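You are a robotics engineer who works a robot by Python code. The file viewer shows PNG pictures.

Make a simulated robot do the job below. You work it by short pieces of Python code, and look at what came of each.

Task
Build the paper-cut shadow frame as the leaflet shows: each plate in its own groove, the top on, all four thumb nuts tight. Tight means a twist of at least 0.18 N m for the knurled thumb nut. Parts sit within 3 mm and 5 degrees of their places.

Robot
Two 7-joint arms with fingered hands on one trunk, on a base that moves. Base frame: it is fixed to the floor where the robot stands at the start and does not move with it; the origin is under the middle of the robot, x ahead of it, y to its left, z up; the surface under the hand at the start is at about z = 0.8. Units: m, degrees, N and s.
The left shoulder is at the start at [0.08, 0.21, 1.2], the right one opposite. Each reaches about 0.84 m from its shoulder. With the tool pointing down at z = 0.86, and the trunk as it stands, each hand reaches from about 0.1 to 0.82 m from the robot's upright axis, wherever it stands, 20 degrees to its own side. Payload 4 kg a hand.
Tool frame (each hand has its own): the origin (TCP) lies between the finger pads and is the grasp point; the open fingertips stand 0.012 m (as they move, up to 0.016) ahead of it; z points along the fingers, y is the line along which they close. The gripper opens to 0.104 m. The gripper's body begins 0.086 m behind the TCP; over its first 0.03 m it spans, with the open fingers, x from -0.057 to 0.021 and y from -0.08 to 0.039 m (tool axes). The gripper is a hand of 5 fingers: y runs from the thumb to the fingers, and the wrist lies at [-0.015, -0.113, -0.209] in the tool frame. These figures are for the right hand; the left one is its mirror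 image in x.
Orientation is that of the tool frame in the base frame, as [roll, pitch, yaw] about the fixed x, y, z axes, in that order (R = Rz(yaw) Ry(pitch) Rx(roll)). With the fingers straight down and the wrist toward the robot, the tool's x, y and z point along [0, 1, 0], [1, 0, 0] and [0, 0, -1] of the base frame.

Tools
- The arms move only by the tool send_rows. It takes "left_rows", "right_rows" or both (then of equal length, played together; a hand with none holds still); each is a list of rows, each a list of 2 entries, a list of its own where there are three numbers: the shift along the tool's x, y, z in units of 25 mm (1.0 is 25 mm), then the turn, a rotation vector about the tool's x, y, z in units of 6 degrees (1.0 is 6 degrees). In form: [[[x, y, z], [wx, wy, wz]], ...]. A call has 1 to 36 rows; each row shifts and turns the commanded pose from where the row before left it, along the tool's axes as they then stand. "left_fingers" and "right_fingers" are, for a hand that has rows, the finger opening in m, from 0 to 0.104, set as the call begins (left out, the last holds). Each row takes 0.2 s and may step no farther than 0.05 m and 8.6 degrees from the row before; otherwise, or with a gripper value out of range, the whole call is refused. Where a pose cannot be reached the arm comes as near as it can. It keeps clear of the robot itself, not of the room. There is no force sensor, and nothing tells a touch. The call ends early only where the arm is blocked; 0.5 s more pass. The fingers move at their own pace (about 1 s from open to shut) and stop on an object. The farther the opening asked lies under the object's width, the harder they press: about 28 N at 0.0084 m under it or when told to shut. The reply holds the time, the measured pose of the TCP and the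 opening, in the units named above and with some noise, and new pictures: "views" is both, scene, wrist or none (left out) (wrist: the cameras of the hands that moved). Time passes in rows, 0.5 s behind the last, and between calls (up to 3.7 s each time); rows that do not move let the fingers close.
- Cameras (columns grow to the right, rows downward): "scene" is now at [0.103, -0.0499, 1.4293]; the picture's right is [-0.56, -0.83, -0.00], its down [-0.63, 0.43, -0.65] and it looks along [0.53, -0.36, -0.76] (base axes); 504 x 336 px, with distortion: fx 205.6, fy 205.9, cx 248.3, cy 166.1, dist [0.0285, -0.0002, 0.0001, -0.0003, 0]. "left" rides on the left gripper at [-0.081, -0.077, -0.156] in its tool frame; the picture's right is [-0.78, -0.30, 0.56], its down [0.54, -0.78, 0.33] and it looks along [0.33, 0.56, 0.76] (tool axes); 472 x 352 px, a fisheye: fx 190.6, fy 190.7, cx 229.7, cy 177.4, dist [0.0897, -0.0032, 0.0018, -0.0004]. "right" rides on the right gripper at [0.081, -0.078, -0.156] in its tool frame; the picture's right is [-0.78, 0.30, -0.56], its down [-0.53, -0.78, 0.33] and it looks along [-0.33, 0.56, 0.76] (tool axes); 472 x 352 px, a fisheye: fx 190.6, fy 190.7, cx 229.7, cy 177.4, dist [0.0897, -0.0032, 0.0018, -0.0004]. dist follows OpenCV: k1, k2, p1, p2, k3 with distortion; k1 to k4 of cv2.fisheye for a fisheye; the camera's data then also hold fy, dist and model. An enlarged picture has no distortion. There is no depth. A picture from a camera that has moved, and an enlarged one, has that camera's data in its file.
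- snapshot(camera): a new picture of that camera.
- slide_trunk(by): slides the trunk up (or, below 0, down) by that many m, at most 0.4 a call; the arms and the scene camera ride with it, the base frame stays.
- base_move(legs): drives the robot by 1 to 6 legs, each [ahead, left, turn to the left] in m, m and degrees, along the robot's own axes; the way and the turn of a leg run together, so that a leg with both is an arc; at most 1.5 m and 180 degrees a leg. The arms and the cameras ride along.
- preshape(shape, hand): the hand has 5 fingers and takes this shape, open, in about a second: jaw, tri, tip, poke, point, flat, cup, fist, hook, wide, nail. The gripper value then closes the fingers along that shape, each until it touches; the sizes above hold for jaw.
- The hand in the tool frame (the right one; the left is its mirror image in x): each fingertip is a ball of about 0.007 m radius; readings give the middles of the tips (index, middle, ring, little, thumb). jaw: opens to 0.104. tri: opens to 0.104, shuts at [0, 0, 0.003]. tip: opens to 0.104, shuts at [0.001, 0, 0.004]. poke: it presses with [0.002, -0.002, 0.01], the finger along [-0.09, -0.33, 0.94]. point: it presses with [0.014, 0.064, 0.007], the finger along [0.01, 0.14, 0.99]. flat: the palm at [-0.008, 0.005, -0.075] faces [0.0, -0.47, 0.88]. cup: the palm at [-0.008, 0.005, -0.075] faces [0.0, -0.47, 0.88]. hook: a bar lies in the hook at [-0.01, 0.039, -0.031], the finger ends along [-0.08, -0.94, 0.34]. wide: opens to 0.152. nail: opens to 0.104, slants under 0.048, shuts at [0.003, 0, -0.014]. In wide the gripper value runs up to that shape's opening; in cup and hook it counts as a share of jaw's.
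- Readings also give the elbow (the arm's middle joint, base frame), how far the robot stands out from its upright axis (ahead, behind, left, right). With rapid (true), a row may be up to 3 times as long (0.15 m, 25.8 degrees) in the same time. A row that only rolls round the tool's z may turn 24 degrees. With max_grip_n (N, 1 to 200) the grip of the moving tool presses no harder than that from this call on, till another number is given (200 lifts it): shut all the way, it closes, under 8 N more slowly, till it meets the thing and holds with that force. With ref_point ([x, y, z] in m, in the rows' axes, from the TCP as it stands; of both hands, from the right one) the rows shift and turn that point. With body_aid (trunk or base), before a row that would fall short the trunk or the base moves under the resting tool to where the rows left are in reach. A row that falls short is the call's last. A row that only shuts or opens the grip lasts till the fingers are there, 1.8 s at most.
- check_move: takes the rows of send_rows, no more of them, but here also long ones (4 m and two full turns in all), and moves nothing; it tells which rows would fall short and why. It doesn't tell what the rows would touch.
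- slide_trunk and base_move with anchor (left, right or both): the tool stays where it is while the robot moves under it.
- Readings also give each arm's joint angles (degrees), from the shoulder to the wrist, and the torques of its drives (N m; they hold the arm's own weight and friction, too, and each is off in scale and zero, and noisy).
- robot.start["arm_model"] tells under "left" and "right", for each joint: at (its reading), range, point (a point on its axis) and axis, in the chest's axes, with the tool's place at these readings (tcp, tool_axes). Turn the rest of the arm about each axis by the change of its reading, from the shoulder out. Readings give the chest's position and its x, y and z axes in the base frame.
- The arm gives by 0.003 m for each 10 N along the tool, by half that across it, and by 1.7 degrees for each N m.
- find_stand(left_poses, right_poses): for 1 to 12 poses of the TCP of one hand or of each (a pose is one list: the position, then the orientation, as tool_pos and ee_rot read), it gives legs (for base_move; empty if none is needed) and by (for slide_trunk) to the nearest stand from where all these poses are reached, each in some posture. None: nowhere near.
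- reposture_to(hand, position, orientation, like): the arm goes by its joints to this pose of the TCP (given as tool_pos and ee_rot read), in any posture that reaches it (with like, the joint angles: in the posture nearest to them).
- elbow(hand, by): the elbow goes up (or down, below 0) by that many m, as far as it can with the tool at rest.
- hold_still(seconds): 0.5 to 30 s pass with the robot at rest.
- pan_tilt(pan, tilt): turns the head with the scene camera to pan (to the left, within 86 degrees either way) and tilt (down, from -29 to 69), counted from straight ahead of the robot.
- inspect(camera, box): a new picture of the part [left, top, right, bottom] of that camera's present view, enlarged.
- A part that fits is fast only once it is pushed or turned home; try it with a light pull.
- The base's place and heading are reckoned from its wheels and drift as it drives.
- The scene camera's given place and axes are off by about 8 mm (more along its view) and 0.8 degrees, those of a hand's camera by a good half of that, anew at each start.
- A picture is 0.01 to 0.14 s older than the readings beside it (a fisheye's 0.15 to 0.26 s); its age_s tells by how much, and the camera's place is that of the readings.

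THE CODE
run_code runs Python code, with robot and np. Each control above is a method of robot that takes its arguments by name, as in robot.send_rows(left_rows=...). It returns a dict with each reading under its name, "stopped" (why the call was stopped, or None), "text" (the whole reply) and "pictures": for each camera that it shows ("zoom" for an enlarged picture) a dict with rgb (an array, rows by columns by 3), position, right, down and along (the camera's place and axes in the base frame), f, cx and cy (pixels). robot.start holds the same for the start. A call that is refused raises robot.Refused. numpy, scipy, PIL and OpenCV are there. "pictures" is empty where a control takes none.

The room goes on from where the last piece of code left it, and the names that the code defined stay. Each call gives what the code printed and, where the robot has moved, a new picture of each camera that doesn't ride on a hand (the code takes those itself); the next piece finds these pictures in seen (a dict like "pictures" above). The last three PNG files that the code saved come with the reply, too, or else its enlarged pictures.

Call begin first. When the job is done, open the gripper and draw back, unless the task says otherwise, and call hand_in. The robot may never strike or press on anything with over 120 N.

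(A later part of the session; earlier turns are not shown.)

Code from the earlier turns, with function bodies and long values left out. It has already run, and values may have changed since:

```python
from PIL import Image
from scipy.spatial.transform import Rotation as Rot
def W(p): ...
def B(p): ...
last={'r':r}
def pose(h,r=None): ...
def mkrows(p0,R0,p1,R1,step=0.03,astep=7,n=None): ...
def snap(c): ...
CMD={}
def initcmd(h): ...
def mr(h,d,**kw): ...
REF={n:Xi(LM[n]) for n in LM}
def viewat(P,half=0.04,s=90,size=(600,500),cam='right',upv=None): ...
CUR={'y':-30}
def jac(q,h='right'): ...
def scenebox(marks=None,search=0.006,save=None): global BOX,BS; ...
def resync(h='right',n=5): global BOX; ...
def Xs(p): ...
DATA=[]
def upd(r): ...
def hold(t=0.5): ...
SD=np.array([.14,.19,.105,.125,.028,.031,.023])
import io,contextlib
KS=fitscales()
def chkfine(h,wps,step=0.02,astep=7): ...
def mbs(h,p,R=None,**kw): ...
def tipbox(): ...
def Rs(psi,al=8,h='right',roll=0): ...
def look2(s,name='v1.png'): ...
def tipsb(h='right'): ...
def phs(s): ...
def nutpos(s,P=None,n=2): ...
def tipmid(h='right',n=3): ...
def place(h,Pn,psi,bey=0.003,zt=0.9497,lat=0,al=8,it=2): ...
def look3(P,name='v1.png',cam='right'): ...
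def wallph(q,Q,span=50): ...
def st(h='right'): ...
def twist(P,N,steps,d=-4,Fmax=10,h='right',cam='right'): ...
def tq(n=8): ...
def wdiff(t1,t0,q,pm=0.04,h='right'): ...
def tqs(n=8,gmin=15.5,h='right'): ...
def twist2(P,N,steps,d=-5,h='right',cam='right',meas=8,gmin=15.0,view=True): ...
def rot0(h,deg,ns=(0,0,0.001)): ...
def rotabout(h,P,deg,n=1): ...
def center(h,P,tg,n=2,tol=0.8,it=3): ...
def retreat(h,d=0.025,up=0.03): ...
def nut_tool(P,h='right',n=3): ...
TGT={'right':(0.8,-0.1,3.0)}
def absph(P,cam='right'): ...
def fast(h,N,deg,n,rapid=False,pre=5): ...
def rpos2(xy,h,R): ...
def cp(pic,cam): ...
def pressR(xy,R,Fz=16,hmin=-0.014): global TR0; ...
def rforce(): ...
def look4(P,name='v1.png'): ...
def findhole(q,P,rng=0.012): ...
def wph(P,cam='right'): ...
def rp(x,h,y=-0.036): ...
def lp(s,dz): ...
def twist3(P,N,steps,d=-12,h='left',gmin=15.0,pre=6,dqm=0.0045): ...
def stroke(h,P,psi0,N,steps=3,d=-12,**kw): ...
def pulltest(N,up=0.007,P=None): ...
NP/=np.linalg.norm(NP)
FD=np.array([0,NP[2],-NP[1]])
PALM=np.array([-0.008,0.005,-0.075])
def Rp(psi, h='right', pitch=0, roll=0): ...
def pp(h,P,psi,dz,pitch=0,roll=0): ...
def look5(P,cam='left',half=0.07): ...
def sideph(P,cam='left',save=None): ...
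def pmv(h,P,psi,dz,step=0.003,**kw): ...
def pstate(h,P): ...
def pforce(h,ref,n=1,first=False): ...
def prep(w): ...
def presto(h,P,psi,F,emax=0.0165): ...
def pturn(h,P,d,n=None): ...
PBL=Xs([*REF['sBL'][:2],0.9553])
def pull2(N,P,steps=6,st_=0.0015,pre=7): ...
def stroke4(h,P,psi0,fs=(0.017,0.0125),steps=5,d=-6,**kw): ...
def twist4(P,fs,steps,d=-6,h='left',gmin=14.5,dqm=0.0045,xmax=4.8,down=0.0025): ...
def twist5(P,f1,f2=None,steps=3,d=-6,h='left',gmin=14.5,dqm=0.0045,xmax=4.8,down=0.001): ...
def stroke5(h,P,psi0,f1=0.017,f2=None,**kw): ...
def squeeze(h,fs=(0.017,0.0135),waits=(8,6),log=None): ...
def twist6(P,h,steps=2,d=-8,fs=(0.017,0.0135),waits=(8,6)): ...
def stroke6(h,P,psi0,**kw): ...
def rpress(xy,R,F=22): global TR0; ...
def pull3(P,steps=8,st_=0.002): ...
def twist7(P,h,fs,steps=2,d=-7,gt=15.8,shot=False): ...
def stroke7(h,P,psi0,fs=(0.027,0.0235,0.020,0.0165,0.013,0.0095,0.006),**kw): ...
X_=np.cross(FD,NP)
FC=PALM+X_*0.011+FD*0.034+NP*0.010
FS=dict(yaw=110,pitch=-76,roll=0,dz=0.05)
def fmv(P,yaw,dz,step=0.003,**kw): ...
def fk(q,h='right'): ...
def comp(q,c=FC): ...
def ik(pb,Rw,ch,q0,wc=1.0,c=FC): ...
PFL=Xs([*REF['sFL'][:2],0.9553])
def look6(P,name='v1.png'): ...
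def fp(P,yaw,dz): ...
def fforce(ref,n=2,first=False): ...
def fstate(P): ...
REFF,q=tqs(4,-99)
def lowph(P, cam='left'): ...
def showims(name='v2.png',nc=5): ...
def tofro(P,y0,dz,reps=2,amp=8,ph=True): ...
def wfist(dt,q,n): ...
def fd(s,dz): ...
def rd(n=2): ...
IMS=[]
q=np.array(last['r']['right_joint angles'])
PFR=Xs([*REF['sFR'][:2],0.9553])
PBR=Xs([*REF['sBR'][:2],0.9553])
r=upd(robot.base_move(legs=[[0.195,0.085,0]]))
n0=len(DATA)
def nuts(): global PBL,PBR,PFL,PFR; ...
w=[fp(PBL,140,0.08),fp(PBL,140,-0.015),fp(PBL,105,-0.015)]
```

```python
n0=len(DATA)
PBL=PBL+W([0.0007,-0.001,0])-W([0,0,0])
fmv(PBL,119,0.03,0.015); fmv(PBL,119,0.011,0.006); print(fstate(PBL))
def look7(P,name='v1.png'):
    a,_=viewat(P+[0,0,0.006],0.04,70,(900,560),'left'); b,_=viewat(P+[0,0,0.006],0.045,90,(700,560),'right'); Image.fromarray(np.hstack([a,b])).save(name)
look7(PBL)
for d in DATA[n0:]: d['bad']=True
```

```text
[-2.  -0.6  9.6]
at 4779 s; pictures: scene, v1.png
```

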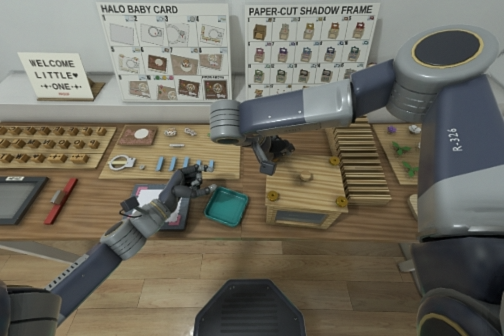

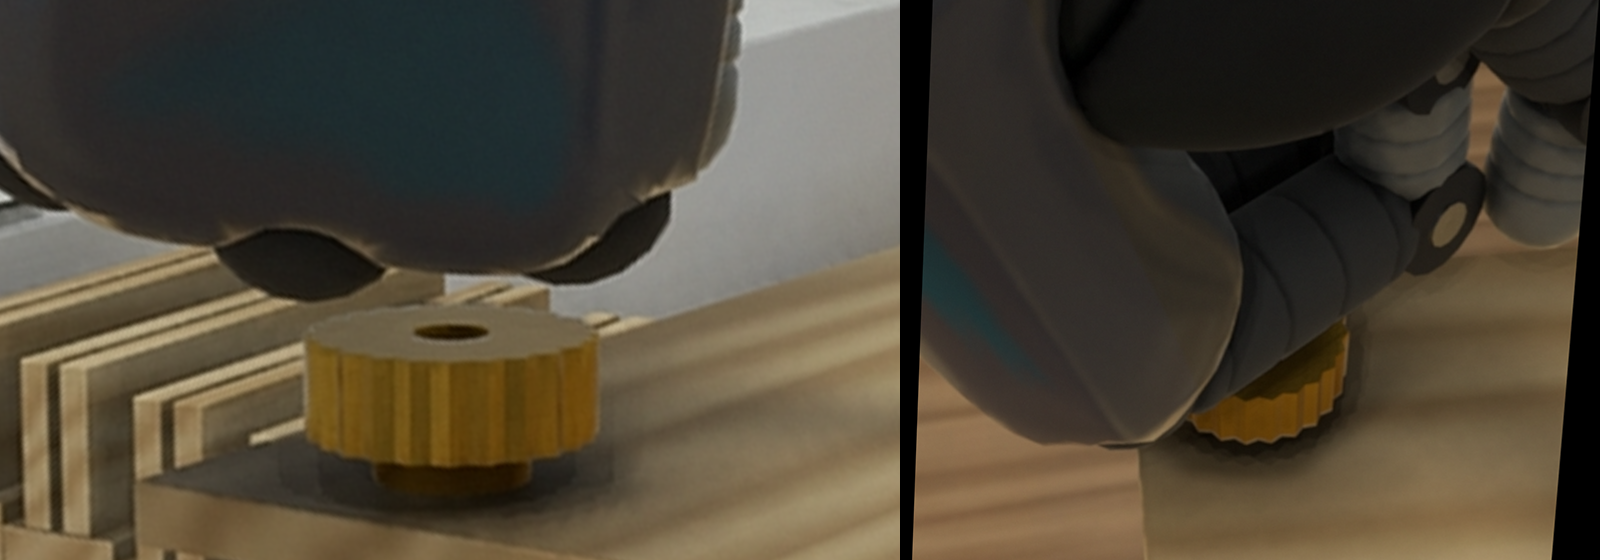

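```python
FS['roll']=-9.5; FS['pitch']=-78
def phv(P):
    s=lowph(P); return float(s.split('(')[0]),s
def fstroke(P,y0,y1,F,d=6,emax=0.0165,verbose=True,stall=3):
    global REFF
    n0=len(DATA); IMS.clear(); lines=[]
    fmv(P,FS['yaw'],0.012,0.005); fmv(P,y0+3,0.012,0.01); fmv(P,y0,0.0075,0.004); REFF,q=tqs(2,-99)
    o=[]
    for i in range(2): hold(); p,R=pose('right'); o.append(p-CMD['right'][0])
    base=np.mean(o,0); CMD['right']=(CMD['right'][0]+base,CMD['right'][1]); fmv(P,y0,0.0075,0.004)
    ab,s=phv(P); a_start=ab; tot=0; lines.append('  free '+s)
    dm=comp(q)[0]; lat=W([dm[0]/dm[2],dm[1]/dm[2],0])-W([0,0,0]); off=np.zeros(3); dz=-0.001; zc=0.0025; cz=dm[2]*0.55/1000
    def go(y,**kw): fmv(P+off-lat*max(zc-dz,0),y,dz,**kw)
    try:
        for i in range(7):
            go(y0,step=0.003); s,x=fforce(REFF,first=True); e=np.linalg.norm(pose('right')[0]-CMD['right'][0])
            if -x[2]>F-2 or e>emax-0.001: break
            dz-=min((F+x[2])*cz*0.9,0.005,(emax-e)*0.85)
        s,x=fforce(REFF,1); a,sp=phv(P); tot+=(a-ab+7.5)%15-7.5; ab=a; lines.append('  press e%.1f %s %s %s'%(e*1000,s,fstate(P),sp)); Fz=x[2]
        y=y0; ns=0
        while y>y1+0.1:
            y-=d; go(y,step=0.003,astep=d+0.1); st_=fstate(P); a,sp=phv(P); dd=(a-ab+7.5+d/2)%15-7.5-d/2; tot+=dd; ab=a
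            lines.append('  y%.0f %.1f %s %s'%(y,dd,st_,sp))
            off-=(W([st_[0],st_[1],0])-W([0,0,0]))/1000*0.35
            ns=ns+1 if dd>-1.2 else 0
            if np.hypot(*st_[:2])>6: lines.append('off centre'); break
            if ns>=stall: break
    finally:
        dz=0.004; fmv(P+off,FS['yaw'],0.004,0.005); fmv(P,FS['yaw'],0.012,0.005)
        for d_ in DATA[n0:]: d_['bad']=True
        if verbose: print('\n'.join(lines))
    a,sp=phv(P); tot+=(a-ab+7.5)%15-7.5
    print('F %.0f yaw %.0f->%.0f nut %.1f (phase %.1f->%.1f) %s'%(-Fz,y0,y,tot,a_start,a,sp)); return tot
LOGBL=[]
LOGBL.append((15,fstroke(PBL,138,108,15))); showims()
```

```text
free 9.0(0.035) x30.3 r12.5 y21.5
  press e4.2 F [ -2.8   0.4 -19.3] Mz 0.015(0.095) load at dorsal/thumb [-33.  -0.] [-1.7  2.3  1.5] 8.6(0.038) x29.7 r12.5 y21.7
  y132 -4.7 [-0.6  2.3  4. ] 3.9(0.044) x30.2 r12.6 y21.3
  y126 -3.1 [-3.1  2.5  3. ] 0.8(0.038) x30.2 r12.5 y21.5
  y120 -2.5 [-2.3  2.3  1.5] 13.3(0.035) x30.3 r12.4 y21.9
  y114 -4.2 [-2.5  1.2  0.9] 9.1(0.028) x30.2 r12.4 y21.8
  y108 -1.6 [-1.7  2.2  1.7] 7.5(0.028) x29.9 r12.5 y21.9
F 19 yaw 138->108 nut -15.9 (phase 9.0->8.1) 8.1(0.026) x30.2 r12.5 y21.5
at 4792 s; pictures: scene, v2.png
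```

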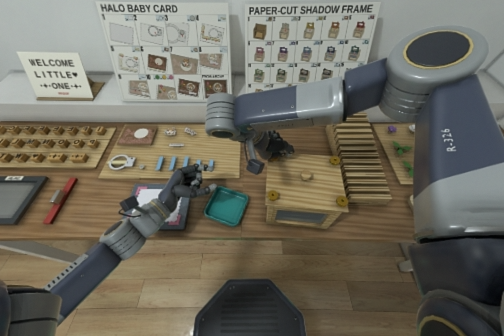

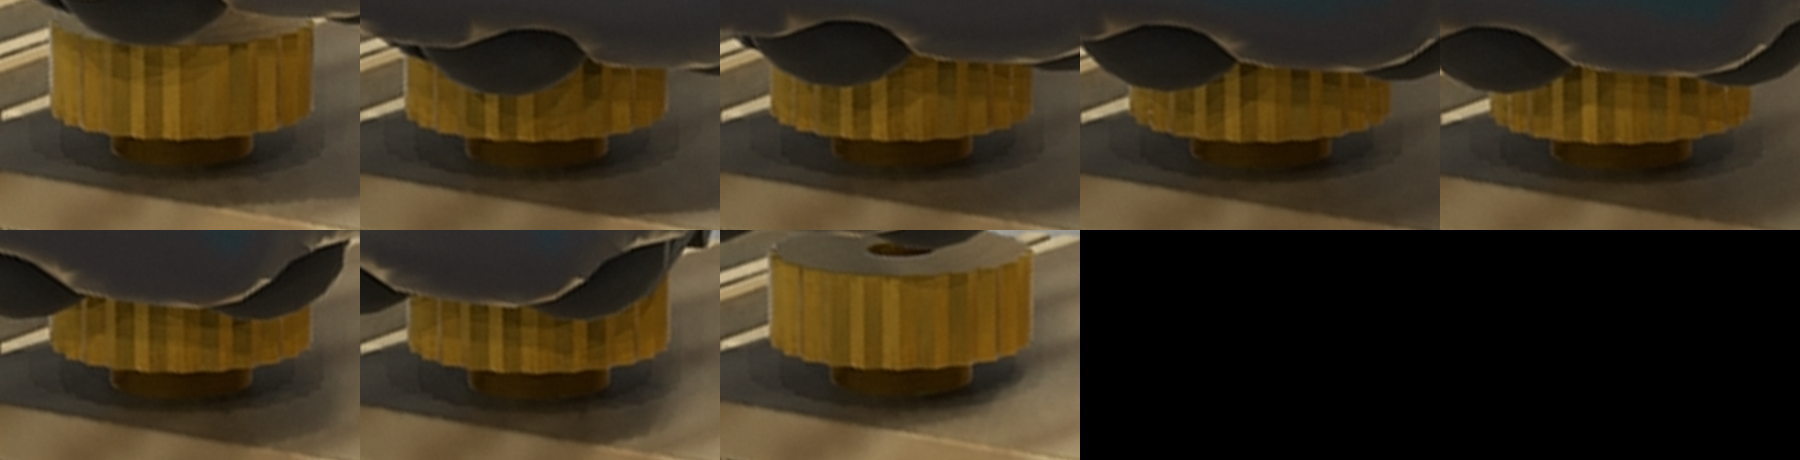

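```python
LOGBL.append((19,fstroke(PBL,141,105,19)))
LOGBL.append((32,fstroke(PBL,141,105,32))); showims()
```

```text
free 9.2(0.029) x30.4 r12.5 y21.5
  press e5.6 F [ -3.2   0.6 -19.3] Mz 0.031(0.096) load at dorsal/thumb [-15.   5.] [-1.7 -0.8  2.9] 8.2(0.030) x29.9 r12.5 y21.7
  y135 -2.1 [-0.5 -1.4  3.1] 6.1(0.037) x30.3 r12.5 y21.6
  y129 -5.2 [-0.2 -0.2  4.1] 0.9(0.034) x30.7 r12.4 y21.6
  y123 -1.7 [-0.7 -1.   3.9] 14.2(0.030) x30.3 r12.4 y21.8
  y117 -0.6 [-0.6 -1.5  3.2] 13.6(0.026) x30.7 r12.5 y21.8
  y111 -1.0 [-0.3  0.5  2.2] 12.6(0.025) x30.5 r12.5 y21.9
  y105 0.0 [-1.3 -0.2  1.8] 12.6(0.027) x30.3 r12.5 y22.1
F 19 yaw 141->105 nut -11.2 (phase 9.2->13.0) 13.0(0.022) x31.0 r12.4 y22.5
  free 13.7(0.023) x30.8 r12.5 y21.6
  press e12.8 F [ -9.6   3.1 -31.8] Mz -0.050(0.112) load at dorsal/thumb [-14.   1.] [-2.5  0.7  2.4] 12.5(0.026) x30.3 r12.4 y22.0
  y135 -2.9 [-2.1  1.3  2.3] 9.6(0.033) x30.2 r12.5 y22.1
  y129 -6.3 [-1.5  0.7  2.5] 3.3(0.032) x30.7 r12.4 y22.2
  y123 -4.1 [-3.1  0.1  3.6] 14.2(0.029) x30.7 r12.4 y22.0
  y117 -1.4 [-1.8 -0.3  3.6] 12.8(0.027) x30.2 r12.5 y22.4
  y111 -1.5 [-0.8 -0.6  3.2] 11.3(0.026) x30.6 r12.5 y22.2
  y105 -1.9 [ 0.2 -1.   4.6] 9.4(0.024) x30.7 r12.5 y22.3
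F 32 yaw 141->105 nut -18.7 (phase 13.7->10.0) 10.0(0.023) x31.1 r12.5 y22.1
at 4823 s; pictures: scene, v2.png
```

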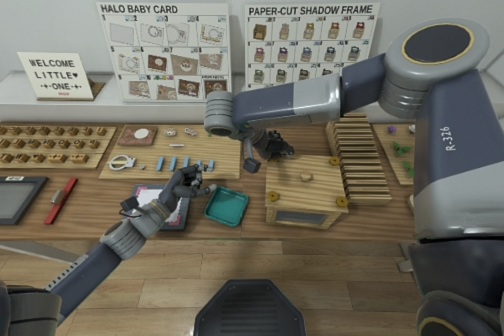

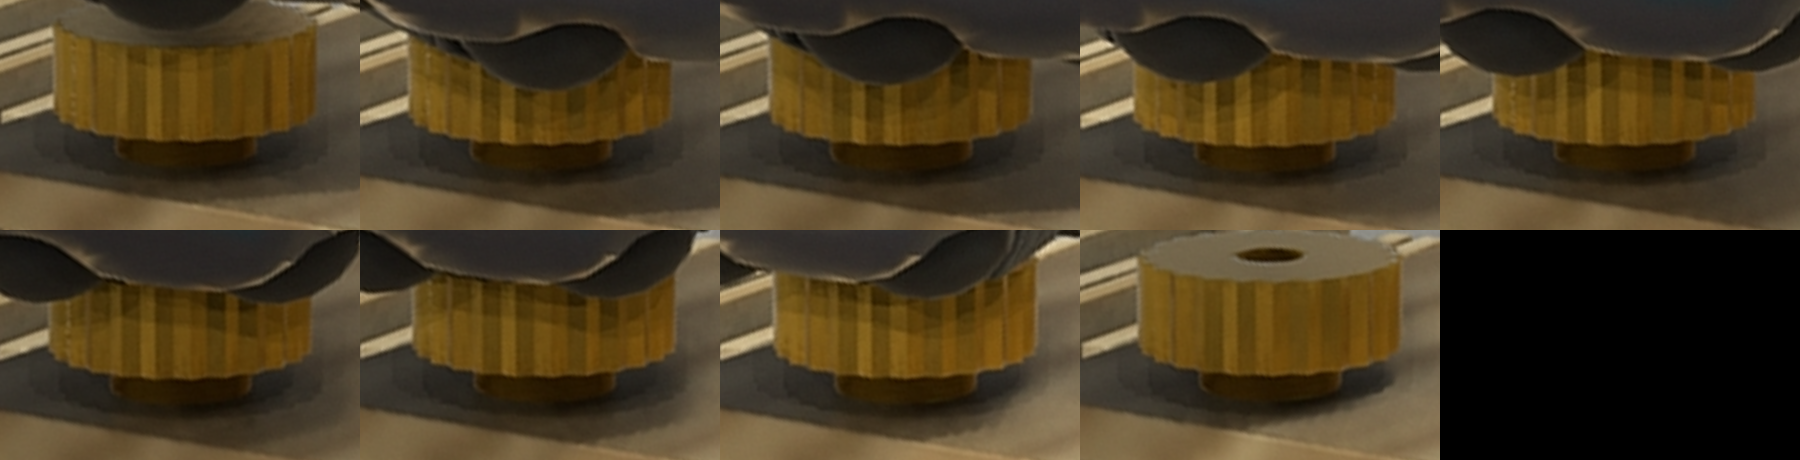

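```python
def fstroke(P,y0,y1,F,d=6,emax=0.0165,verbose=True,stall=3,kl=0.15):
    global REFF
    n0=len(DATA); IMS.clear(); lines=[]; Fz=0; y=y0
    fmv(P,FS['yaw'],0.012,0.005); fmv(P,y0+3,0.012,0.01); fmv(P,y0,0.0075,0.004)
    o=[];T=[]
    for i in range(4): r=hold(); p,R=pose('right'); o.append(p-CMD['right'][0]); T.append(r['right_joint torques'])
    REFF=np.array(T); q=np.array(r['right_joint angles'])
    base=np.mean(o,0); CMD['right']=(CMD['right'][0]+base,CMD['right'][1]); fmv(P,y0,0.0075,0.004)
    ab,s=phv(P); a_start=ab; tot=0
    dm=comp(q)[0]; lat=kl*(W([dm[0]/dm[2],dm[1]/dm[2],0])-W([0,0,0])); off=np.zeros(3); dz=-0.001; zc=0.0025; cz=0.00026
    def go(y,**kw): fmv(P+off-lat*max(zc-dz,0),y,dz,**kw)
    try:
        for i in range(7):
            go(y0,step=0.003); s,x=fforce(REFF,first=True); e=np.linalg.norm(pose('right')[0]-CMD['right'][0])
            if -x[2]>F-1.5 or e>emax-0.001: break
            dz-=min((F+x[2])*cz,0.005,(emax-e)*0.85)
        s,x=fforce(REFF,3); a,sp=phv(P); tot+=(a-ab+7.5)%15-7.5; ab=a; lines.append('  press dz%.1f e%.1f %s %s %s'%(dz*1000,e*1000,s,fstate(P),sp)); Fz=x[2]
        ns=0; row=[]
        while y>y1+0.1:
            y-=d; go(y,step=0.003,astep=d+0.1); st_=fstate(P); a,sp=phv(P); dd=(a-ab+7.5+d/2)%15-7.5-d/2; tot+=dd; ab=a
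            lines.append('[%.0f: %.1f (%.0f,%.0f,%.0f) %s]'%(y,dd,*st_,sp.split(' ')[1]))
            off-=(W([st_[0],st_[1],0])-W([0,0,0]))/1000*0.2
            ns=ns+1 if dd>-1.2 else 0
            if np.hypot(*st_[:2])>6: lines.append('off centre'); break
            if ns>=stall: break
    finally:
        dz=0.004; fmv(P+off,FS['yaw'],0.004,0.005); fmv(P,FS['yaw'],0.012,0.005)
        for d_ in DATA[n0:]: d_['bad']=True
        if verbose and lines: print(lines[0]); print('  ',' '.join(lines[1:]))
    a,sp=phv(P); tot+=(a-ab+7.5)%15-7.5
    print('F %.0f yaw %.0f->%.0f nut %.1f (phase %.1f->%.1f) %s'%(-Fz,y0,y,tot,a_start,a,sp)); return tot
FS['pitch']=-80
LOGBL.append((32,fstroke(PBL,141,105,32)))
LOGBL.append((32,fstroke(PBL,141,105,32))); showims()
```

```text
press dz-10.6 e12.9 F [ -2.4   1.5 -31.7] Mz 0.019(0.082) load at dorsal/thumb [-4.  7.] [0.9 1.3 3.7] 10.3(0.032) x29.9 r12.5 y22.5
   [135: -0.3 (2,-0,3) x29.8] [129: -0.2 (2,0,4) x30.1] [123: -0.6 (3,0,2) x30.4]
F 32 yaw 141->123 nut -0.9 (phase 11.0->10.1) 10.1(0.029) x31.3 r12.6 y22.5
  press dz-7.6 e9.0 F [ -0.3   3.  -33.5] Mz -0.040(0.080) load at dorsal/thumb [1. 5.] [0.3 0.7 3. ] 9.6(0.033) x29.5 r12.5 y22.9
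   [135: 0.2 (1,0,3) x30.1] [129: 0.3 (0,-0,2) x30.7] [123: -0.5 (0,-1,4) x30.6]
F 33 yaw 141->123 nut -0.9 (phase 10.6->9.7) 9.7(0.031) x31.3 r12.5 y22.6
at 4851 s; pictures: scene, v2.png
```

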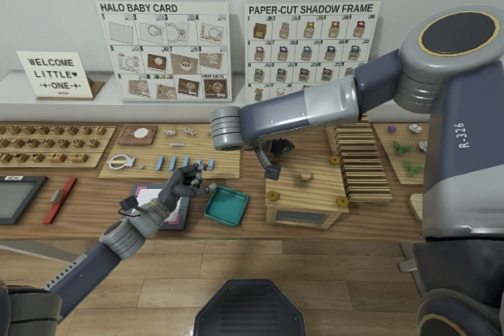

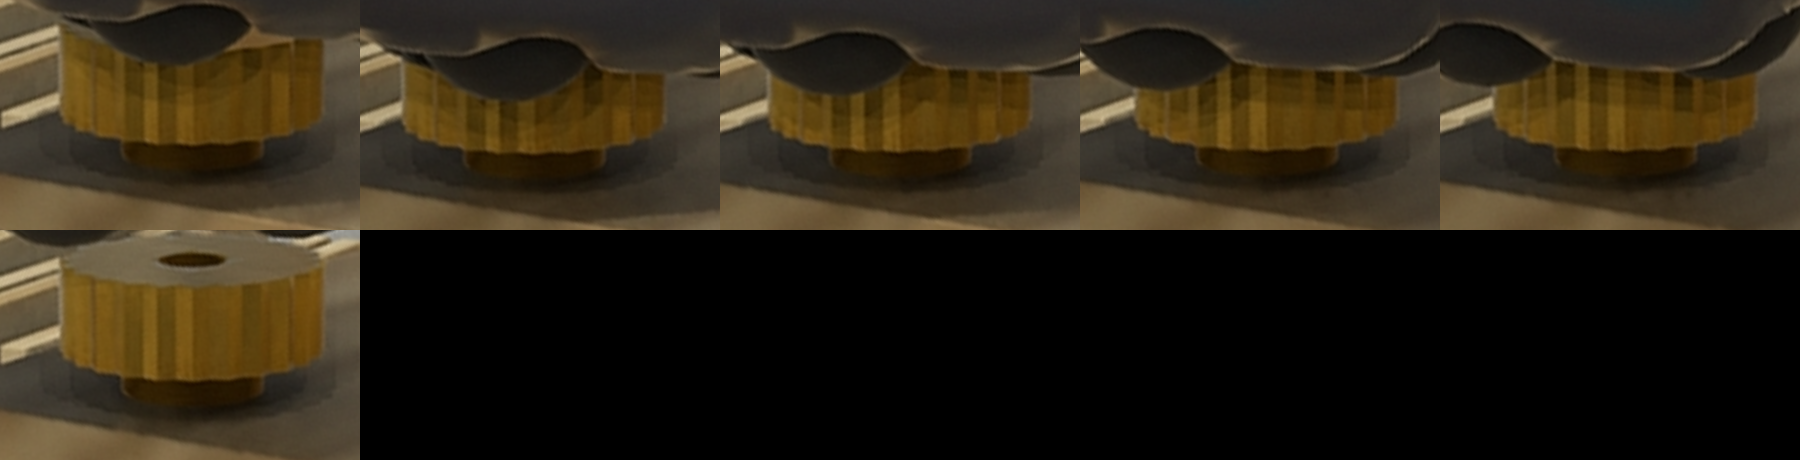

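```python
n0=len(DATA)
def scan(P,yaw,key,vals,dz,n=3):
    v0=FS[key]; free=[]
    FS[key]=vals[0]-2*np.sign(vals[1]-vals[0]); fmv(P,yaw,0.012,0.005)
    for v in vals: FS[key]=v; fmv(P,yaw,0.012); free.append(np.array([last['r']['right_joint torques']]+list(tqs(n-1,-99)[0])))
    FS[key]=vals[0]-2*np.sign(vals[1]-vals[0]); fmv(P,yaw,0.012); fmv(P,yaw,0.002,0.004); fmv(P,yaw,dz,0.003)
    try:
        for v,ref in zip(vals,free):
            FS[key]=v; fmv(P,yaw,dz); s,x=fforce(ref,n); print(key,v,s,fstate(P))
    finally:
        fmv(P,yaw,0.012,0.005); FS[key]=v0; fmv(P,yaw,0.012)
FS['pitch']=-79
scan(PBL,125,'roll',(-15,-12,-9,-6,-3,0),-0.006)
for d in DATA[n0:]: d['bad']=True
```

```text
roll -15 F [  0.6   1.  -28.2] Mz 0.049(0.075) load at dorsal/thumb [-7.  9.] [-0.4  0.7  3.7]
roll -12 F [  0.    1.5 -29.8] Mz 0.039(0.076) load at dorsal/thumb [-8.  7.] [ 0.3 -0.7  4.4]
roll -9 F [  1.    0.8 -27.9] Mz 0.189(0.072) load at dorsal/thumb [-10.  14.] [-0.7  1.5  2.7]
roll -6 F [  0.1   0.3 -26. ] Mz 0.144(0.072) load at dorsal/thumb [-11.  12.] [-0.3  1.7  3.2]
roll -3 F [  0.   -0.9 -24.9] Mz 0.362(0.070) load at dorsal/thumb [-15.  14.] [-0.4  0.6  3. ]
roll 0 F [  0.1   2.3 -29.1] Mz -0.039(0.072) load at dorsal/thumb [  1. -16.] [0.2 0.7 3.9]
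at 4879 s; pictures: scene
```

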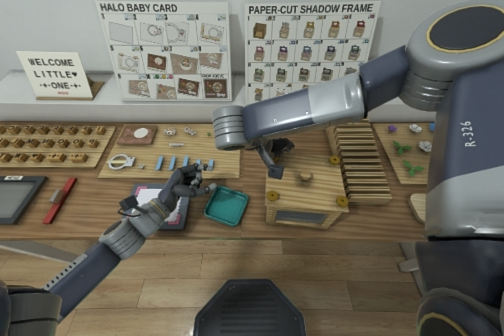

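```python
n0=len(DATA)
def fforce(ref,n=2,first=False,pz=0.03):
    t,q=(np.array([last['r']['right_joint torques']]),np.array(last['r']['right_joint angles'])) if first else tqs(n,-99,'right')
    dt=(t.mean(0)-ref.mean(0))/KS; J=jac(q); sd=np.sqrt(SD**2*(1/len(t)+1/len(ref))+(0.02*dt)**2)
    r_=B(CMD['right'][1]@FC); S=np.eye(6); S[3:,:3]=np.array([[0,-r_[2],r_[1]],[r_[2],0,-r_[0]],[-r_[1],r_[0],0]])
    A=np.r_[(J@S)/sd[:,None],np.diag([1/30,1/30,1/80,1/.5,1/.5,1/pz])]; x=np.linalg.lstsq(A,np.r_[dt/sd,np.zeros(6)],rcond=None)[0]
    a=np.radians(FS['yaw']); Rm=np.array([[np.cos(a),np.sin(a)],[-np.sin(a),np.cos(a)]]); c=Rm@np.array([-x[4],x[3]])/min(x[2],-3)*1000
    FS['c']=c
    return 'F %s Mz %.2f load %s j7 %.2f'%(np.round(x[:3],1),x[5],np.round(c,1),dt[6]),x
FC=PALM+X_*0.011+FD*(0.034+0.0014)+NP*0.015
scan(PBL,125,'roll',(-6,-4.5,-3,-1.5,0,1.5),-0.009)
for d in DATA[n0:]: d['bad']=True
```

```text
roll -6 F [  0.9   3.6 -36.5] Mz -0.01 load [-7.6 -2.8] j7 0.41 [-1.1  0.6  2.9]
roll -4.5 F [  1.3   3.9 -37.7] Mz -0.00 load [-9. -3.] j7 0.43 [0.2 0.4 2.5]
roll -3 F [  0.8   2.8 -36. ] Mz 0.02 load [-7.8 -2.2] j7 0.39 [1.5 1.3 3.8]
roll -1.5 F [  1.1   2.8 -35.1] Mz 0.05 load [-1.3 -7. ] j7 0.25 [0.1 2.  3.4]
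roll 0 F [ -0.8   1.7 -36.9] Mz 0.02 load [ -0.4 -11.1] j7 0.17 [1.2 1.6 4.1]
roll 1.5 F [  0.6   3.6 -38.8] Mz 0.01 load [  0.  -12.4] j7 0.22 [0.3 2.  4.6]
at 4907 s; pictures: scene
```

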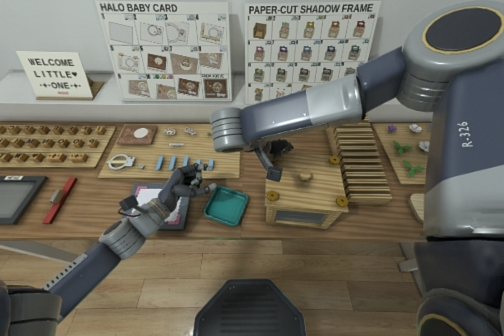

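```python
FS['roll']=-1.7
LOGBL.append((33,fstroke(PBL,138,108,33)))
LOGBL.append((50,fstroke(PBL,138,108,50))); showims()
```

```text
press dz-9.7 e11.7 F [  1.4   4.4 -33.4] Mz 0.02 load [ 0.7 -9.2] j7 0.25 [1.9 0.9 3.6] 9.7(0.045) x28.6 r12.6 y23.3
   [132: -0.1 (-0,1,3) x28.9] [126: -8.3 (-1,2,1) x30.0] [120: -1.3 (-0,3,2) x30.6] [114: -9.7 (-1,4,1) x29.3] [108: 1.2 (1,4,2) x28.5]
F 33 yaw 138->108 nut -17.9 (phase 10.2->7.3) 7.3(0.019) x30.1 r12.6 y22.6
  press dz-13.8 e15.7 F [ -2.3   3.  -42.9] Mz 0.01 load [  0.9 -11.7] j7 0.21 [-0.2 -0.7  3.5] 8.6(0.042) x28.0 r12.5 y23.2
   [132: 0.3 (1,2,2) x28.1] [126: -2.1 (-1,3,2) x28.5] [120: -2.6 (-1,4,2) x28.7] [114: 0.7 (-1,3,1) x28.1] [108: 0.2 (-2,5,1) x29.0]
F 43 yaw 138->108 nut -2.2 (phase 8.7->6.5) 6.5(0.023) x30.5 r12.6 y22.4
at 4940 s; pictures: scene, v2.png
```

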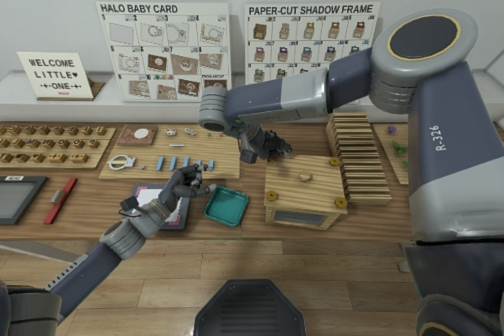

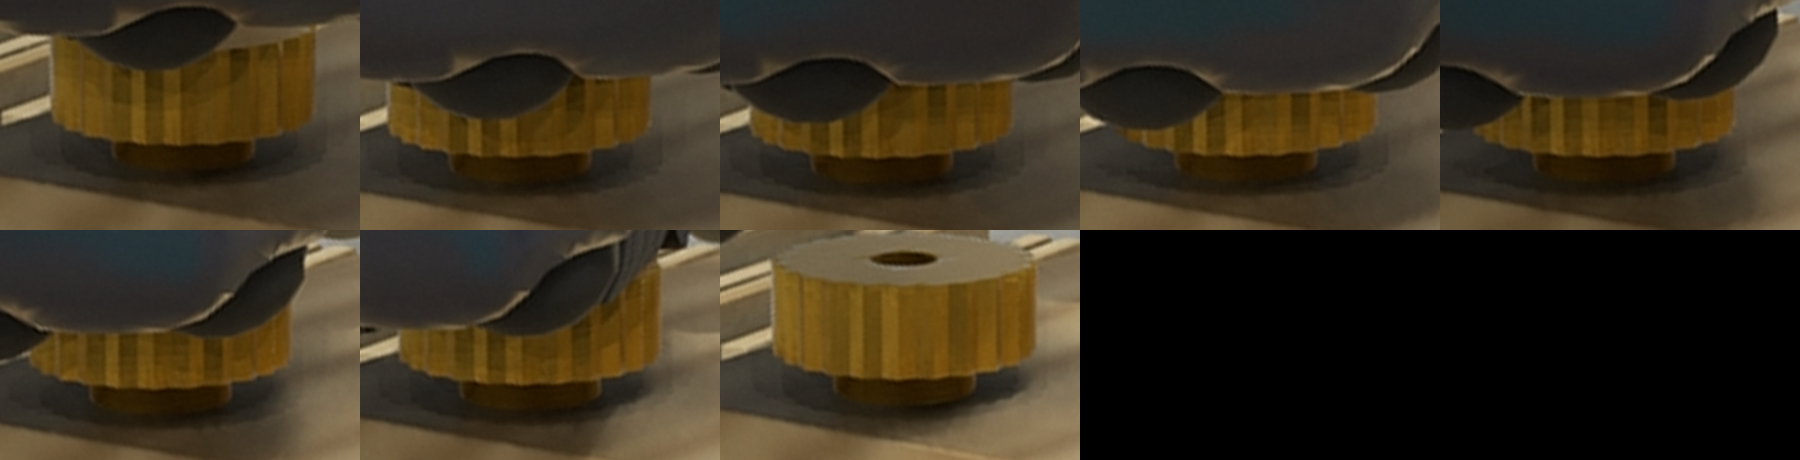

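```python
def dial(P,yaw,phi,Ft=22,F=42,ds=0.0015,nmax=9,lat=0.0,start=-0.002,emax=0.0175,e0=0.0148):
    n0=len(DATA); IMS.clear(); lines=[]
    dv=W([np.cos(np.radians(phi)),np.sin(np.radians(phi)),0])-W([0,0,0]); dd_=B(dv)
    tv=W([np.cos(np.radians(yaw+90)),np.sin(np.radians(yaw+90)),0])-W([0,0,0]); P0=P+tv*lat+dv*start
    fmv(P,FS['yaw'],0.014,0.005); fmv(P0-dv*0.004,yaw,0.014,0.01); fmv(P0,yaw,0.009,0.003)
    o=[];T=[]
    for i in range(4): r=hold(); p,R=pose('right'); o.append(p-CMD['right'][0]); T.append(r['right_joint torques'])
    ref=np.array(T); CMD['right']=(CMD['right'][0]+np.mean(o,0),CMD['right'][1]); fmv(P0,yaw,0.009,0.004)
    ab,s=phv(P); a_start=ab; tot=0; dz=-0.001; Fmax=0; s_=0; x0=float(s.split(' ')[1][1:])
    try:
        for i in range(7):
            fmv(P0,yaw,dz,0.003); s,x=fforce(ref,first=True); e=np.linalg.norm(pose('right')[0]-CMD['right'][0])
            if -x[2]>F-1.5 or e>e0-0.0008: break
            dz-=min((F+x[2])*0.00028,0.005,(e0-e)*0.9)
        s,x=fforce(ref,2); a,sp=phv(P); tot+=(a-ab+7.5)%15-7.5; ab=a; lines.append('  press dz%.1f e%.1f %s %s %s'%(dz*1000,e*1000,s,fstate(P0),sp))
        for i in range(nmax):
            s_+=ds; fmv(P0+dv*s_,yaw,dz,0.003); s,x=fforce(ref,first=True,pz=0.3); e=np.linalg.norm(pose('right')[0]-CMD['right'][0])
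            a,sp=phv(P); dd=(a-ab+10)%15-10; tot+=dd; ab=a; f=x[:3]@dd_; Fmax=max(Fmax,f); st_=fstate(P0)
            lines.append('  s%.1f Ft %.1f Fz %.1f moved %.1f z%.1f nut %.1f e%.1f %s'%(s_*1000,f,x[2],st_@dd_,st_[2],tot,e*1000,sp))
            if f>Ft or e>emax or st_@dd_>0.0075*1000: break
    finally:
        try: fmv(P0+dv*min(s_,max(fstate(P0)@dd_/1000,0)),yaw,dz*0.6,0.004)
        except Exception as e_: print(e_)
        fmv(P0+dv*max(fstate(P0)@dd_/1000,0),yaw,0.006,0.005); fmv(P0,yaw,0.014,0.005)
        for d_ in DATA[n0:]: d_['bad']=True
        print('\n'.join(lines))
    a,sp=phv(P); tot+=(a-ab+7.5)%15-7.5
    print('Ftmax %.1f nut %.1f (phase %.1f->%.1f) %s'%(Fmax,tot,a_start,a,sp)); return tot,Fmax
FC=PALM+X_*0.0005+FD*0.0345+NP*0.010      # middle finger over the axis
FS.update(pitch=-74,roll=0)
dial(PBL,125,215); showims()
```

```text
press dz-13.1 e13.9 F [  1.6   5.3 -43.3] Mz 0.04 load [-12.3  -2.8] j7 0.18 [-1.3 -1.1  3.1] 6.7(0.021) x27.1 r12.5 y23.5
  s1.5 Ft 1.3 Fz -43.8 moved 1.2 z3.3 nut 0.0 e14.1 6.7(0.021) x27.5 r12.5 y23.4
  s3.0 Ft 3.1 Fz -44.7 moved 1.3 z3.6 nut 0.2 e14.4 6.9(0.024) x27.9 r12.6 y23.3
  s4.5 Ft 5.4 Fz -45.2 moved 0.9 z3.5 nut 0.1 e14.5 6.8(0.023) x28.3 r12.5 y23.2
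  s6.0 Ft 8.1 Fz -47.5 moved 1.0 z3.5 nut -0.0 e14.8 6.7(0.024) x28.9 r12.5 y23.0
  s7.5 Ft 8.4 Fz -45.8 moved 1.2 z3.5 nut -0.3 e15.1 6.4(0.023) x29.2 r12.5 y22.8
  s9.0 Ft 11.2 Fz -47.0 moved 1.5 z4.3 nut -0.1 e16.0 6.6(0.024) x29.3 r12.5 y22.9
  s10.5 Ft 13.4 Fz -44.8 moved 1.9 z4.3 nut -0.7 e16.4 6.0(0.022) x29.7 r12.5 y22.6
  s12.0 Ft 17.0 Fz -46.5 moved 2.2 z4.6 nut -0.3 e17.2 6.4(0.024) x30.0 r12.6 y22.7
  s13.5 Ft 16.4 Fz -47.4 moved 2.3 z4.6 nut -0.5 e17.7 6.2(0.023) x30.3 r12.6 y22.5
Ftmax 17.0 nut 0.4 (phase 6.7->7.1) 7.1(0.021) x31.0 r12.6 y22.5
at 4957 s; pictures: scene, v2.png
```

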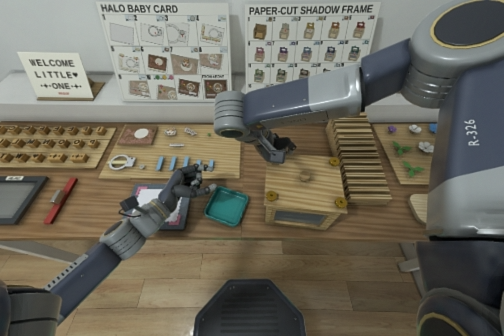

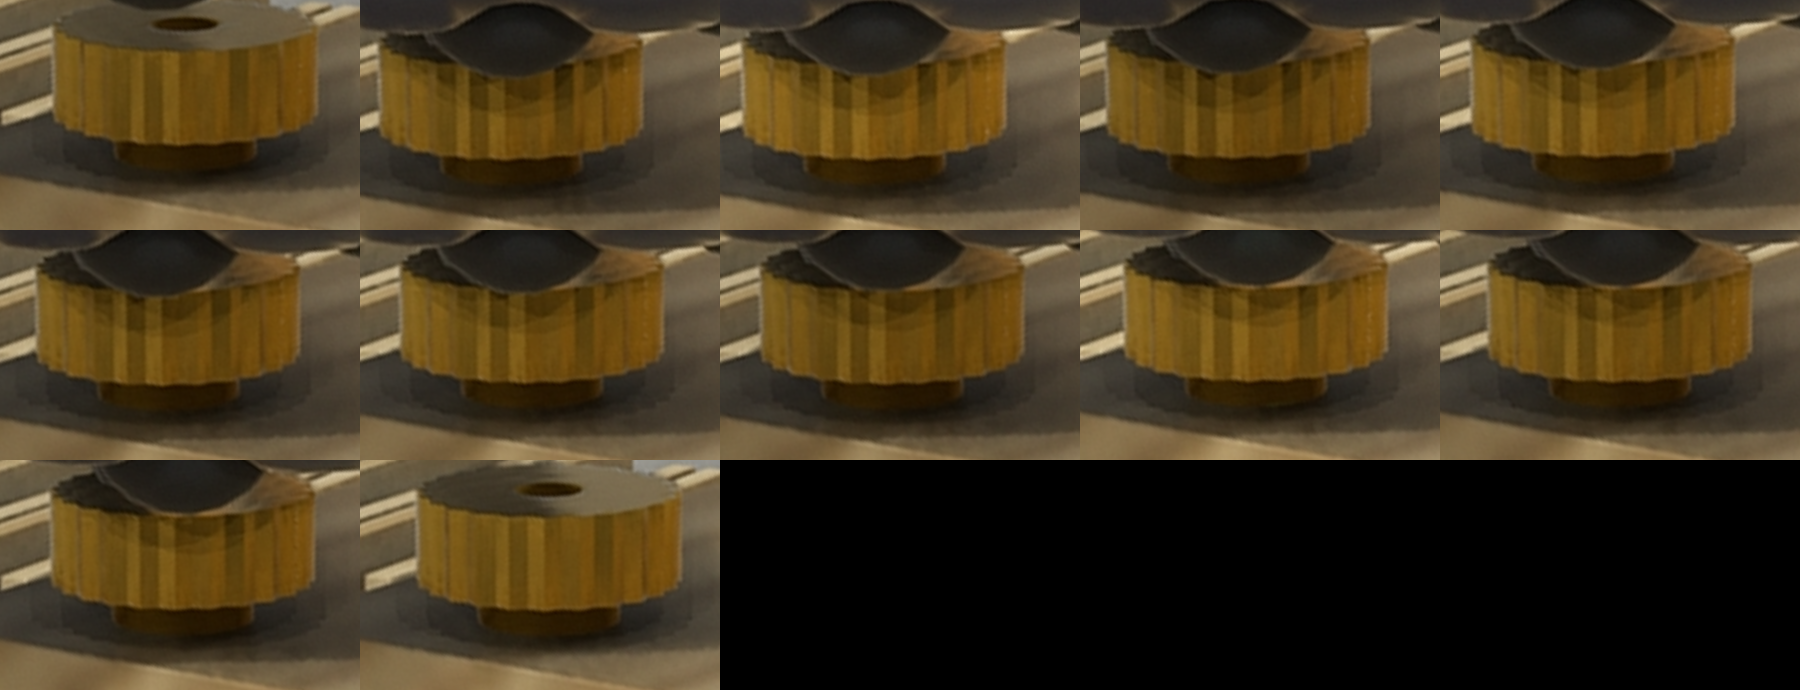

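```python
n0=len(DATA)
def holdknob(F=20,yaw=150):
    global REFK
    K=Xs([0,0,0.968]); FS.update(pitch=-78,roll=0)
    fmv(FS.get('P',PBL),FS['yaw'],0.06,0.015); fmv(K,yaw,0.06,0.02); resync('right',2); fmv(K,yaw,0.024,0.008); REFK,q=tqs(2,-99); dz=0.018; FS['P']=K
    for i in range(8):
        fmv(K,yaw,dz,0.003); s,x=fforce(REFK,first=True); e=np.linalg.norm(pose('right')[0]-CMD['right'][0])
        if -x[2]>F-2 or e>0.012: break
        dz-=0.003
    print('knob',round(dz*1000,1),s,fstate(K))
FS['P']=PBL
w=[fp(Xs([0,0,0.968]),150,0.06),fp(Xs([0,0,0.968]),150,0.0)]
ok=chkfine('right',[(B(p),R) for p,R in w],step=0.03,astep=8)
ok2=chkfine('left',[(B(np.array([PBL[0],PBL[1],0.96])-Rs(-62,8,'left')[:,2]*0.04),Rs(-62,8,'left'))]+[(B(np.array([PBL[0],PBL[1],0.9505])),Rs(p_,8,'left')) for p_ in (-62,-110)],step=0.03,astep=8)
if ok and ok2:
    holdknob()
    print(scenebox(['sBL','sFL','sBR'],0.008)); nuts()
    R=Rs(-66,8,'left'); CUR['psi']=-66
    mbs('left',[0.57,-0.04,0.97],R,step=0.02)
    mbs('left',B(np.array([PBL[0],PBL[1],0.958])-R[:,2]*0.035),R,step=0.015); resync('left',3)
    mbs('left',B(np.array([PBL[0],PBL[1],0.953])-R[:,2]*0.004),R,step=0.008); rot0('left',-4)
    TGT['left']=(-0.9,0,1.7)
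    center('left',PBL,TGT['left'],tol=0.8,it=4); print(np.round(B(tipmid('left',2)-PBL)*1000,1)); look4(PBL)
for d in DATA[n0:]: d['bad']=True
```

```text
7 every row is in reach
14 every row is in reach
 resync [-1.1 -0.2 -1. ] [-0.16 -0.37  0.05]
knob 9.0 F [ -1.    2.2 -18.3] Mz -0.00 load [-14.8  -3.9] j7 0.09 [ 0.4 -0.2  1. ]
(array([ 553. , -245.5,  953. ]), np.float64(-5.78), 1)
nuts [[501.7, -158.0], [620.9, -170.0], [485.1, -320.9], [604.4, -332.9]]
!! off [  1.8  34.2 -37.1] 8.7 None
Traceback (most recent call last):
  File "code321", line 19, in <module>
    mbs('left',[0.57,-0.04,0.97],R,step=0.02)
    ~~~^^^^^^^^^^^^^^^^^^^^^^^^^^^^^^^^^^^^^^
  File "code219", line 5, in mbs
    initcmd(h); raise RuntimeError('fell short')
                ^^^^^^^^^^^^^^^^^^^^^^^^^^^^^^^^
RuntimeError: fell short
at 4967 s; pictures: scene, 13420_zoom.png, 13421_zoom.png, 13422_zoom.png
```

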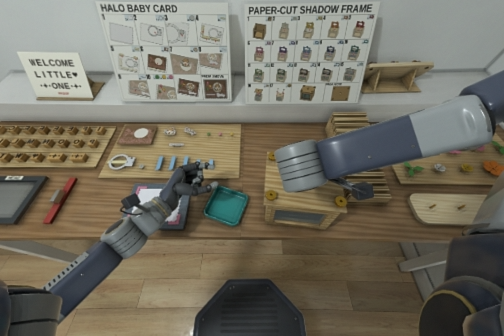

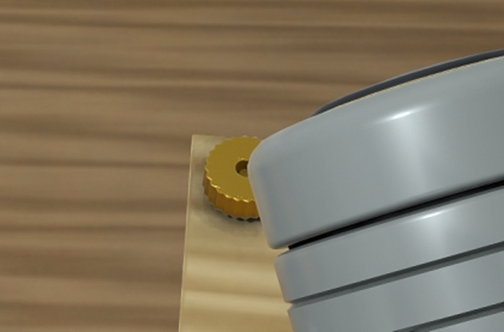

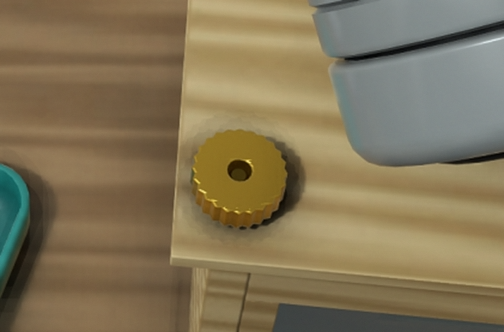

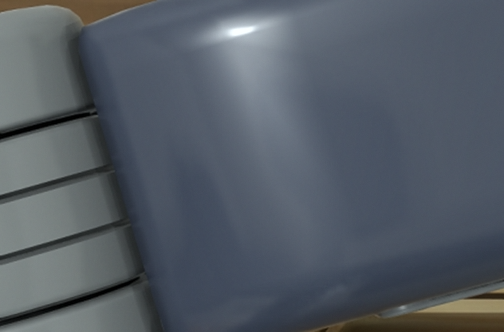

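```python
print(last['r']['text'][:200]); print(last['r']['left_joint angles'],np.round(B(CMD['left'][0]),3),np.round(B(np.array(last['r']['left_elbow'])),3))
R=Rs(-66,8,'left')
print(np.round(np.degrees(Rot.from_matrix(Rs(-75,8,'left').T@CMD['left'][1]).as_rotvec()),1))
for wp in ([([0.58,-0.04,0.97],R)],[([0.60,-0.02,0.93],Rs(-75,8,'left')),([0.61,-0.08,0.96],R)]):
    p0,R0=CMD['left']; rows=[]
    for p,R_ in wp: rows+=mkrows(p0,R0,W(np.array(p)),R_,0.02,7); p0,R0=W(np.array(p)),R_
    print(robot.check_move(left_rows=rows)['text'][:400])
```

```text
time: 4967.1
left_tool_pos: [0.5217, -0.2342, 0.9329]
left_ee_rot: [179.2, 82.0, 80.9]
left_gripper_width: 0.0415
left_shape: tip
left_fingertips: [[0.0009, 0.0278, 0.0039], [0.0081, -0.0038, -0.0471]
[106.8, 46.7, -134.1, 112.5, 160.8, -8.8, -44.5] [ 0.572 -0.006  0.933] [0.156 0.325 0.991]
[-0.3 -0.   0.1]
left hand would fall short: row 1 (row 1: joint 1, 5 at its end (1 is at the shoulder); short by 0.006 m and 1.0 degrees; another posture of the arm reaches the last pose; with body_aid the robot looks for a place from which the rows are in reach)
left fingertips at the last pose, as now bent (base frame): [[0.544, -0.272, 0.968], [0.511, -0.221, 0.967], [0.508, -0.21, 0.951], [0.507, -0.202, 0.94
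every row is in reach
left fingertips at the last pose, as now bent (base frame): [[0.555, -0.321, 0.958], [0.523, -0.27, 0.957], [0.519, -0.259, 0.941], [0.518, -0.251, 0.931], [0.498, -0.321, 0.958]]
at 4967 s; pictures: scene
```

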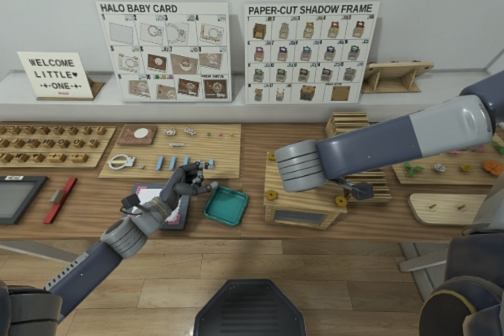

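```python
n0=len(DATA)
R=Rs(-76,8,'left'); CUR['psi']=-76
CMD['left']=(CMD['left'][0],CMD['left'][1])
mbs('left',[0.60,-0.02,0.935],Rs(-75,8,'left'),step=0.02); mbs('left',[0.61,-0.08,0.96],R,step=0.02)
wp=[(B(np.array([PBL[0],PBL[1],0.958])-R[:,2]*0.035),R)]+[(B(np.array([PBL[0],PBL[1],0.9505])),Rs(p_,8,'left')) for p_ in (-76,-115,-72)]
if chkfine('left',wp,step=0.02,astep=6):
    mbs('left',wp[0][0],R,step=0.015); resync('left',3)
    mbs('left',B(np.array([PBL[0],PBL[1],0.953])-R[:,2]*0.006),R,step=0.008); rot0('left',-4)
    TGT['left']=(-0.9,0,1.7)
    center('left',PBL,TGT['left'],tol=0.8,it=4); print(np.round(B(tipmid('left',2)-PBL)*1000,1),last['r']['left_joint angles']); look4(PBL)
for d in DATA[n0:]: d['bad']=True
```

```text
20 every row is in reach
 resync [ 1.2 -0.2 -2.9] [0.06 0.44 0.13]
  nut in tool [ 3.1  0.1 11.1] err [ 1.6 -8.6 -5.3]
  nut in tool [-0.8  1.3  4.2] err [ 1.7 -2.2 -0.4]
  nut in tool [-1.   0.6  1.6] err [0.6 0.2 0.1]
[-0.1 -3.2 -6.1] [55.8, 37.4, -110.7, 103.8, 143.7, 17.0, -22.5]
at 4980 s; pictures: scene, v1.png
```

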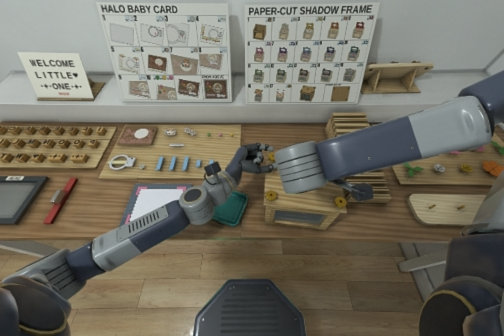

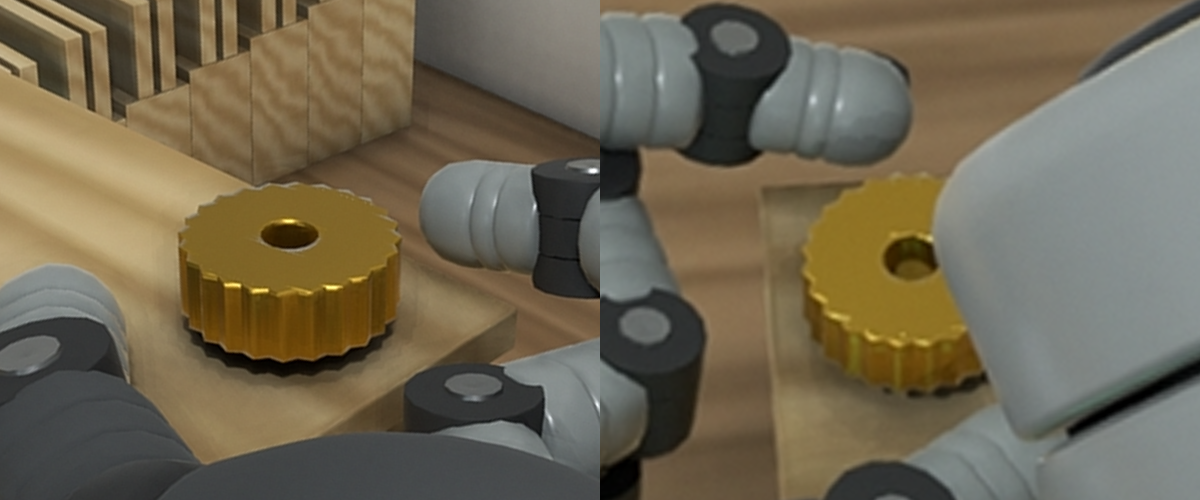

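```python
n0=len(DATA)
TGT['left']=(-0.6,0,1.7)
PINCH=[]
def pstroke(P,psi0,N,steps=5,d=-6,pre=7):
    n0=len(DATA)
    rot0('left',psi0+4-CUR['psi']); rot0('left',-4)
    with contextlib.redirect_stdout(io.StringIO()) as f_: center('left',P,TGT['left'],tol=0.9,it=3,n=2)
    print(f_.getvalue().strip().split('\n')[-1]); r=twist3(P,N,steps,d,'left',pre=12 if N<8 else pre); PINCH.append((N,round(r,1)))
    for d_ in DATA[n0:]: d_['bad']=True
    return r
for N in (6,12,16): pstroke(PBL,-78,N)
print(PINCH)
```

```text
nut in tool [-0.3  0.2  0.9] err [ 0.   0.9 -0.2]
 N 6 start 12.6 [-0.0 g21.4 x-1/-1 dq 0.1,0.1] [-0.9 g21.0 x-1/0 dq -0.5,-0.5] [0.2 g20.1 x-0/-0 dq -0.3,0.3] [1.4 g18.7 x1/-2 dq 0.5,-0.7] [0.8 g18.3 x0/-2 dq 0.6,-2.7] [-1.6 g16.1 x-0/-2 dq 1.2,-2.8] => 1.4 (abs 14.0)
  nut in tool [-1.2 -0.6  1.3] err [-0.7  0.2  0.6]
 N 12 start 12.2 [0.2 g22.6 x-0/-0 dq -0.2,0.0] [0.5 g20.0 x0/-1 dq -0.6,0.2] [-0.3 g20.0 x0/-1 dq -1.0,0.4] [-0.2 g20.0 x0/-1 dq -0.9,1.5] [0.9 g19.2 x0/-1 dq 0.1,-1.8] [-0.1 g18.6 x0/-0 dq 0.8,-2.8] => 1.6 (abs 13.8)
  nut in tool [-0.4 -0.2  1.4] err [-0.3  0.3 -0.2]
 N 16 start 12.0 [0.3 g20.1 x-1/-1 dq -0.2,0.7] [0.1 g19.8 x-0/-1 dq -0.2,0.7] [-0.4 g20.0 x-2/-1 dq -0.9,0.5] [-0.3 g15.8 x-3/-2 dq 1.5,-0.9] [0.4 g15.3 x-3/-2 dq 1.9,-3.2] [0.7 g15.1 x-3/-2 dq 2.5,-3.6] => 1.8 (abs 13.8)
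[(6, np.float64(1.4)), (12, np.float64(1.6)), (16, np.float64(1.8))]
at 5018 s; pictures: scene, 13558_zoom.png, 13561_zoom.png, 13564_zoom.png
```

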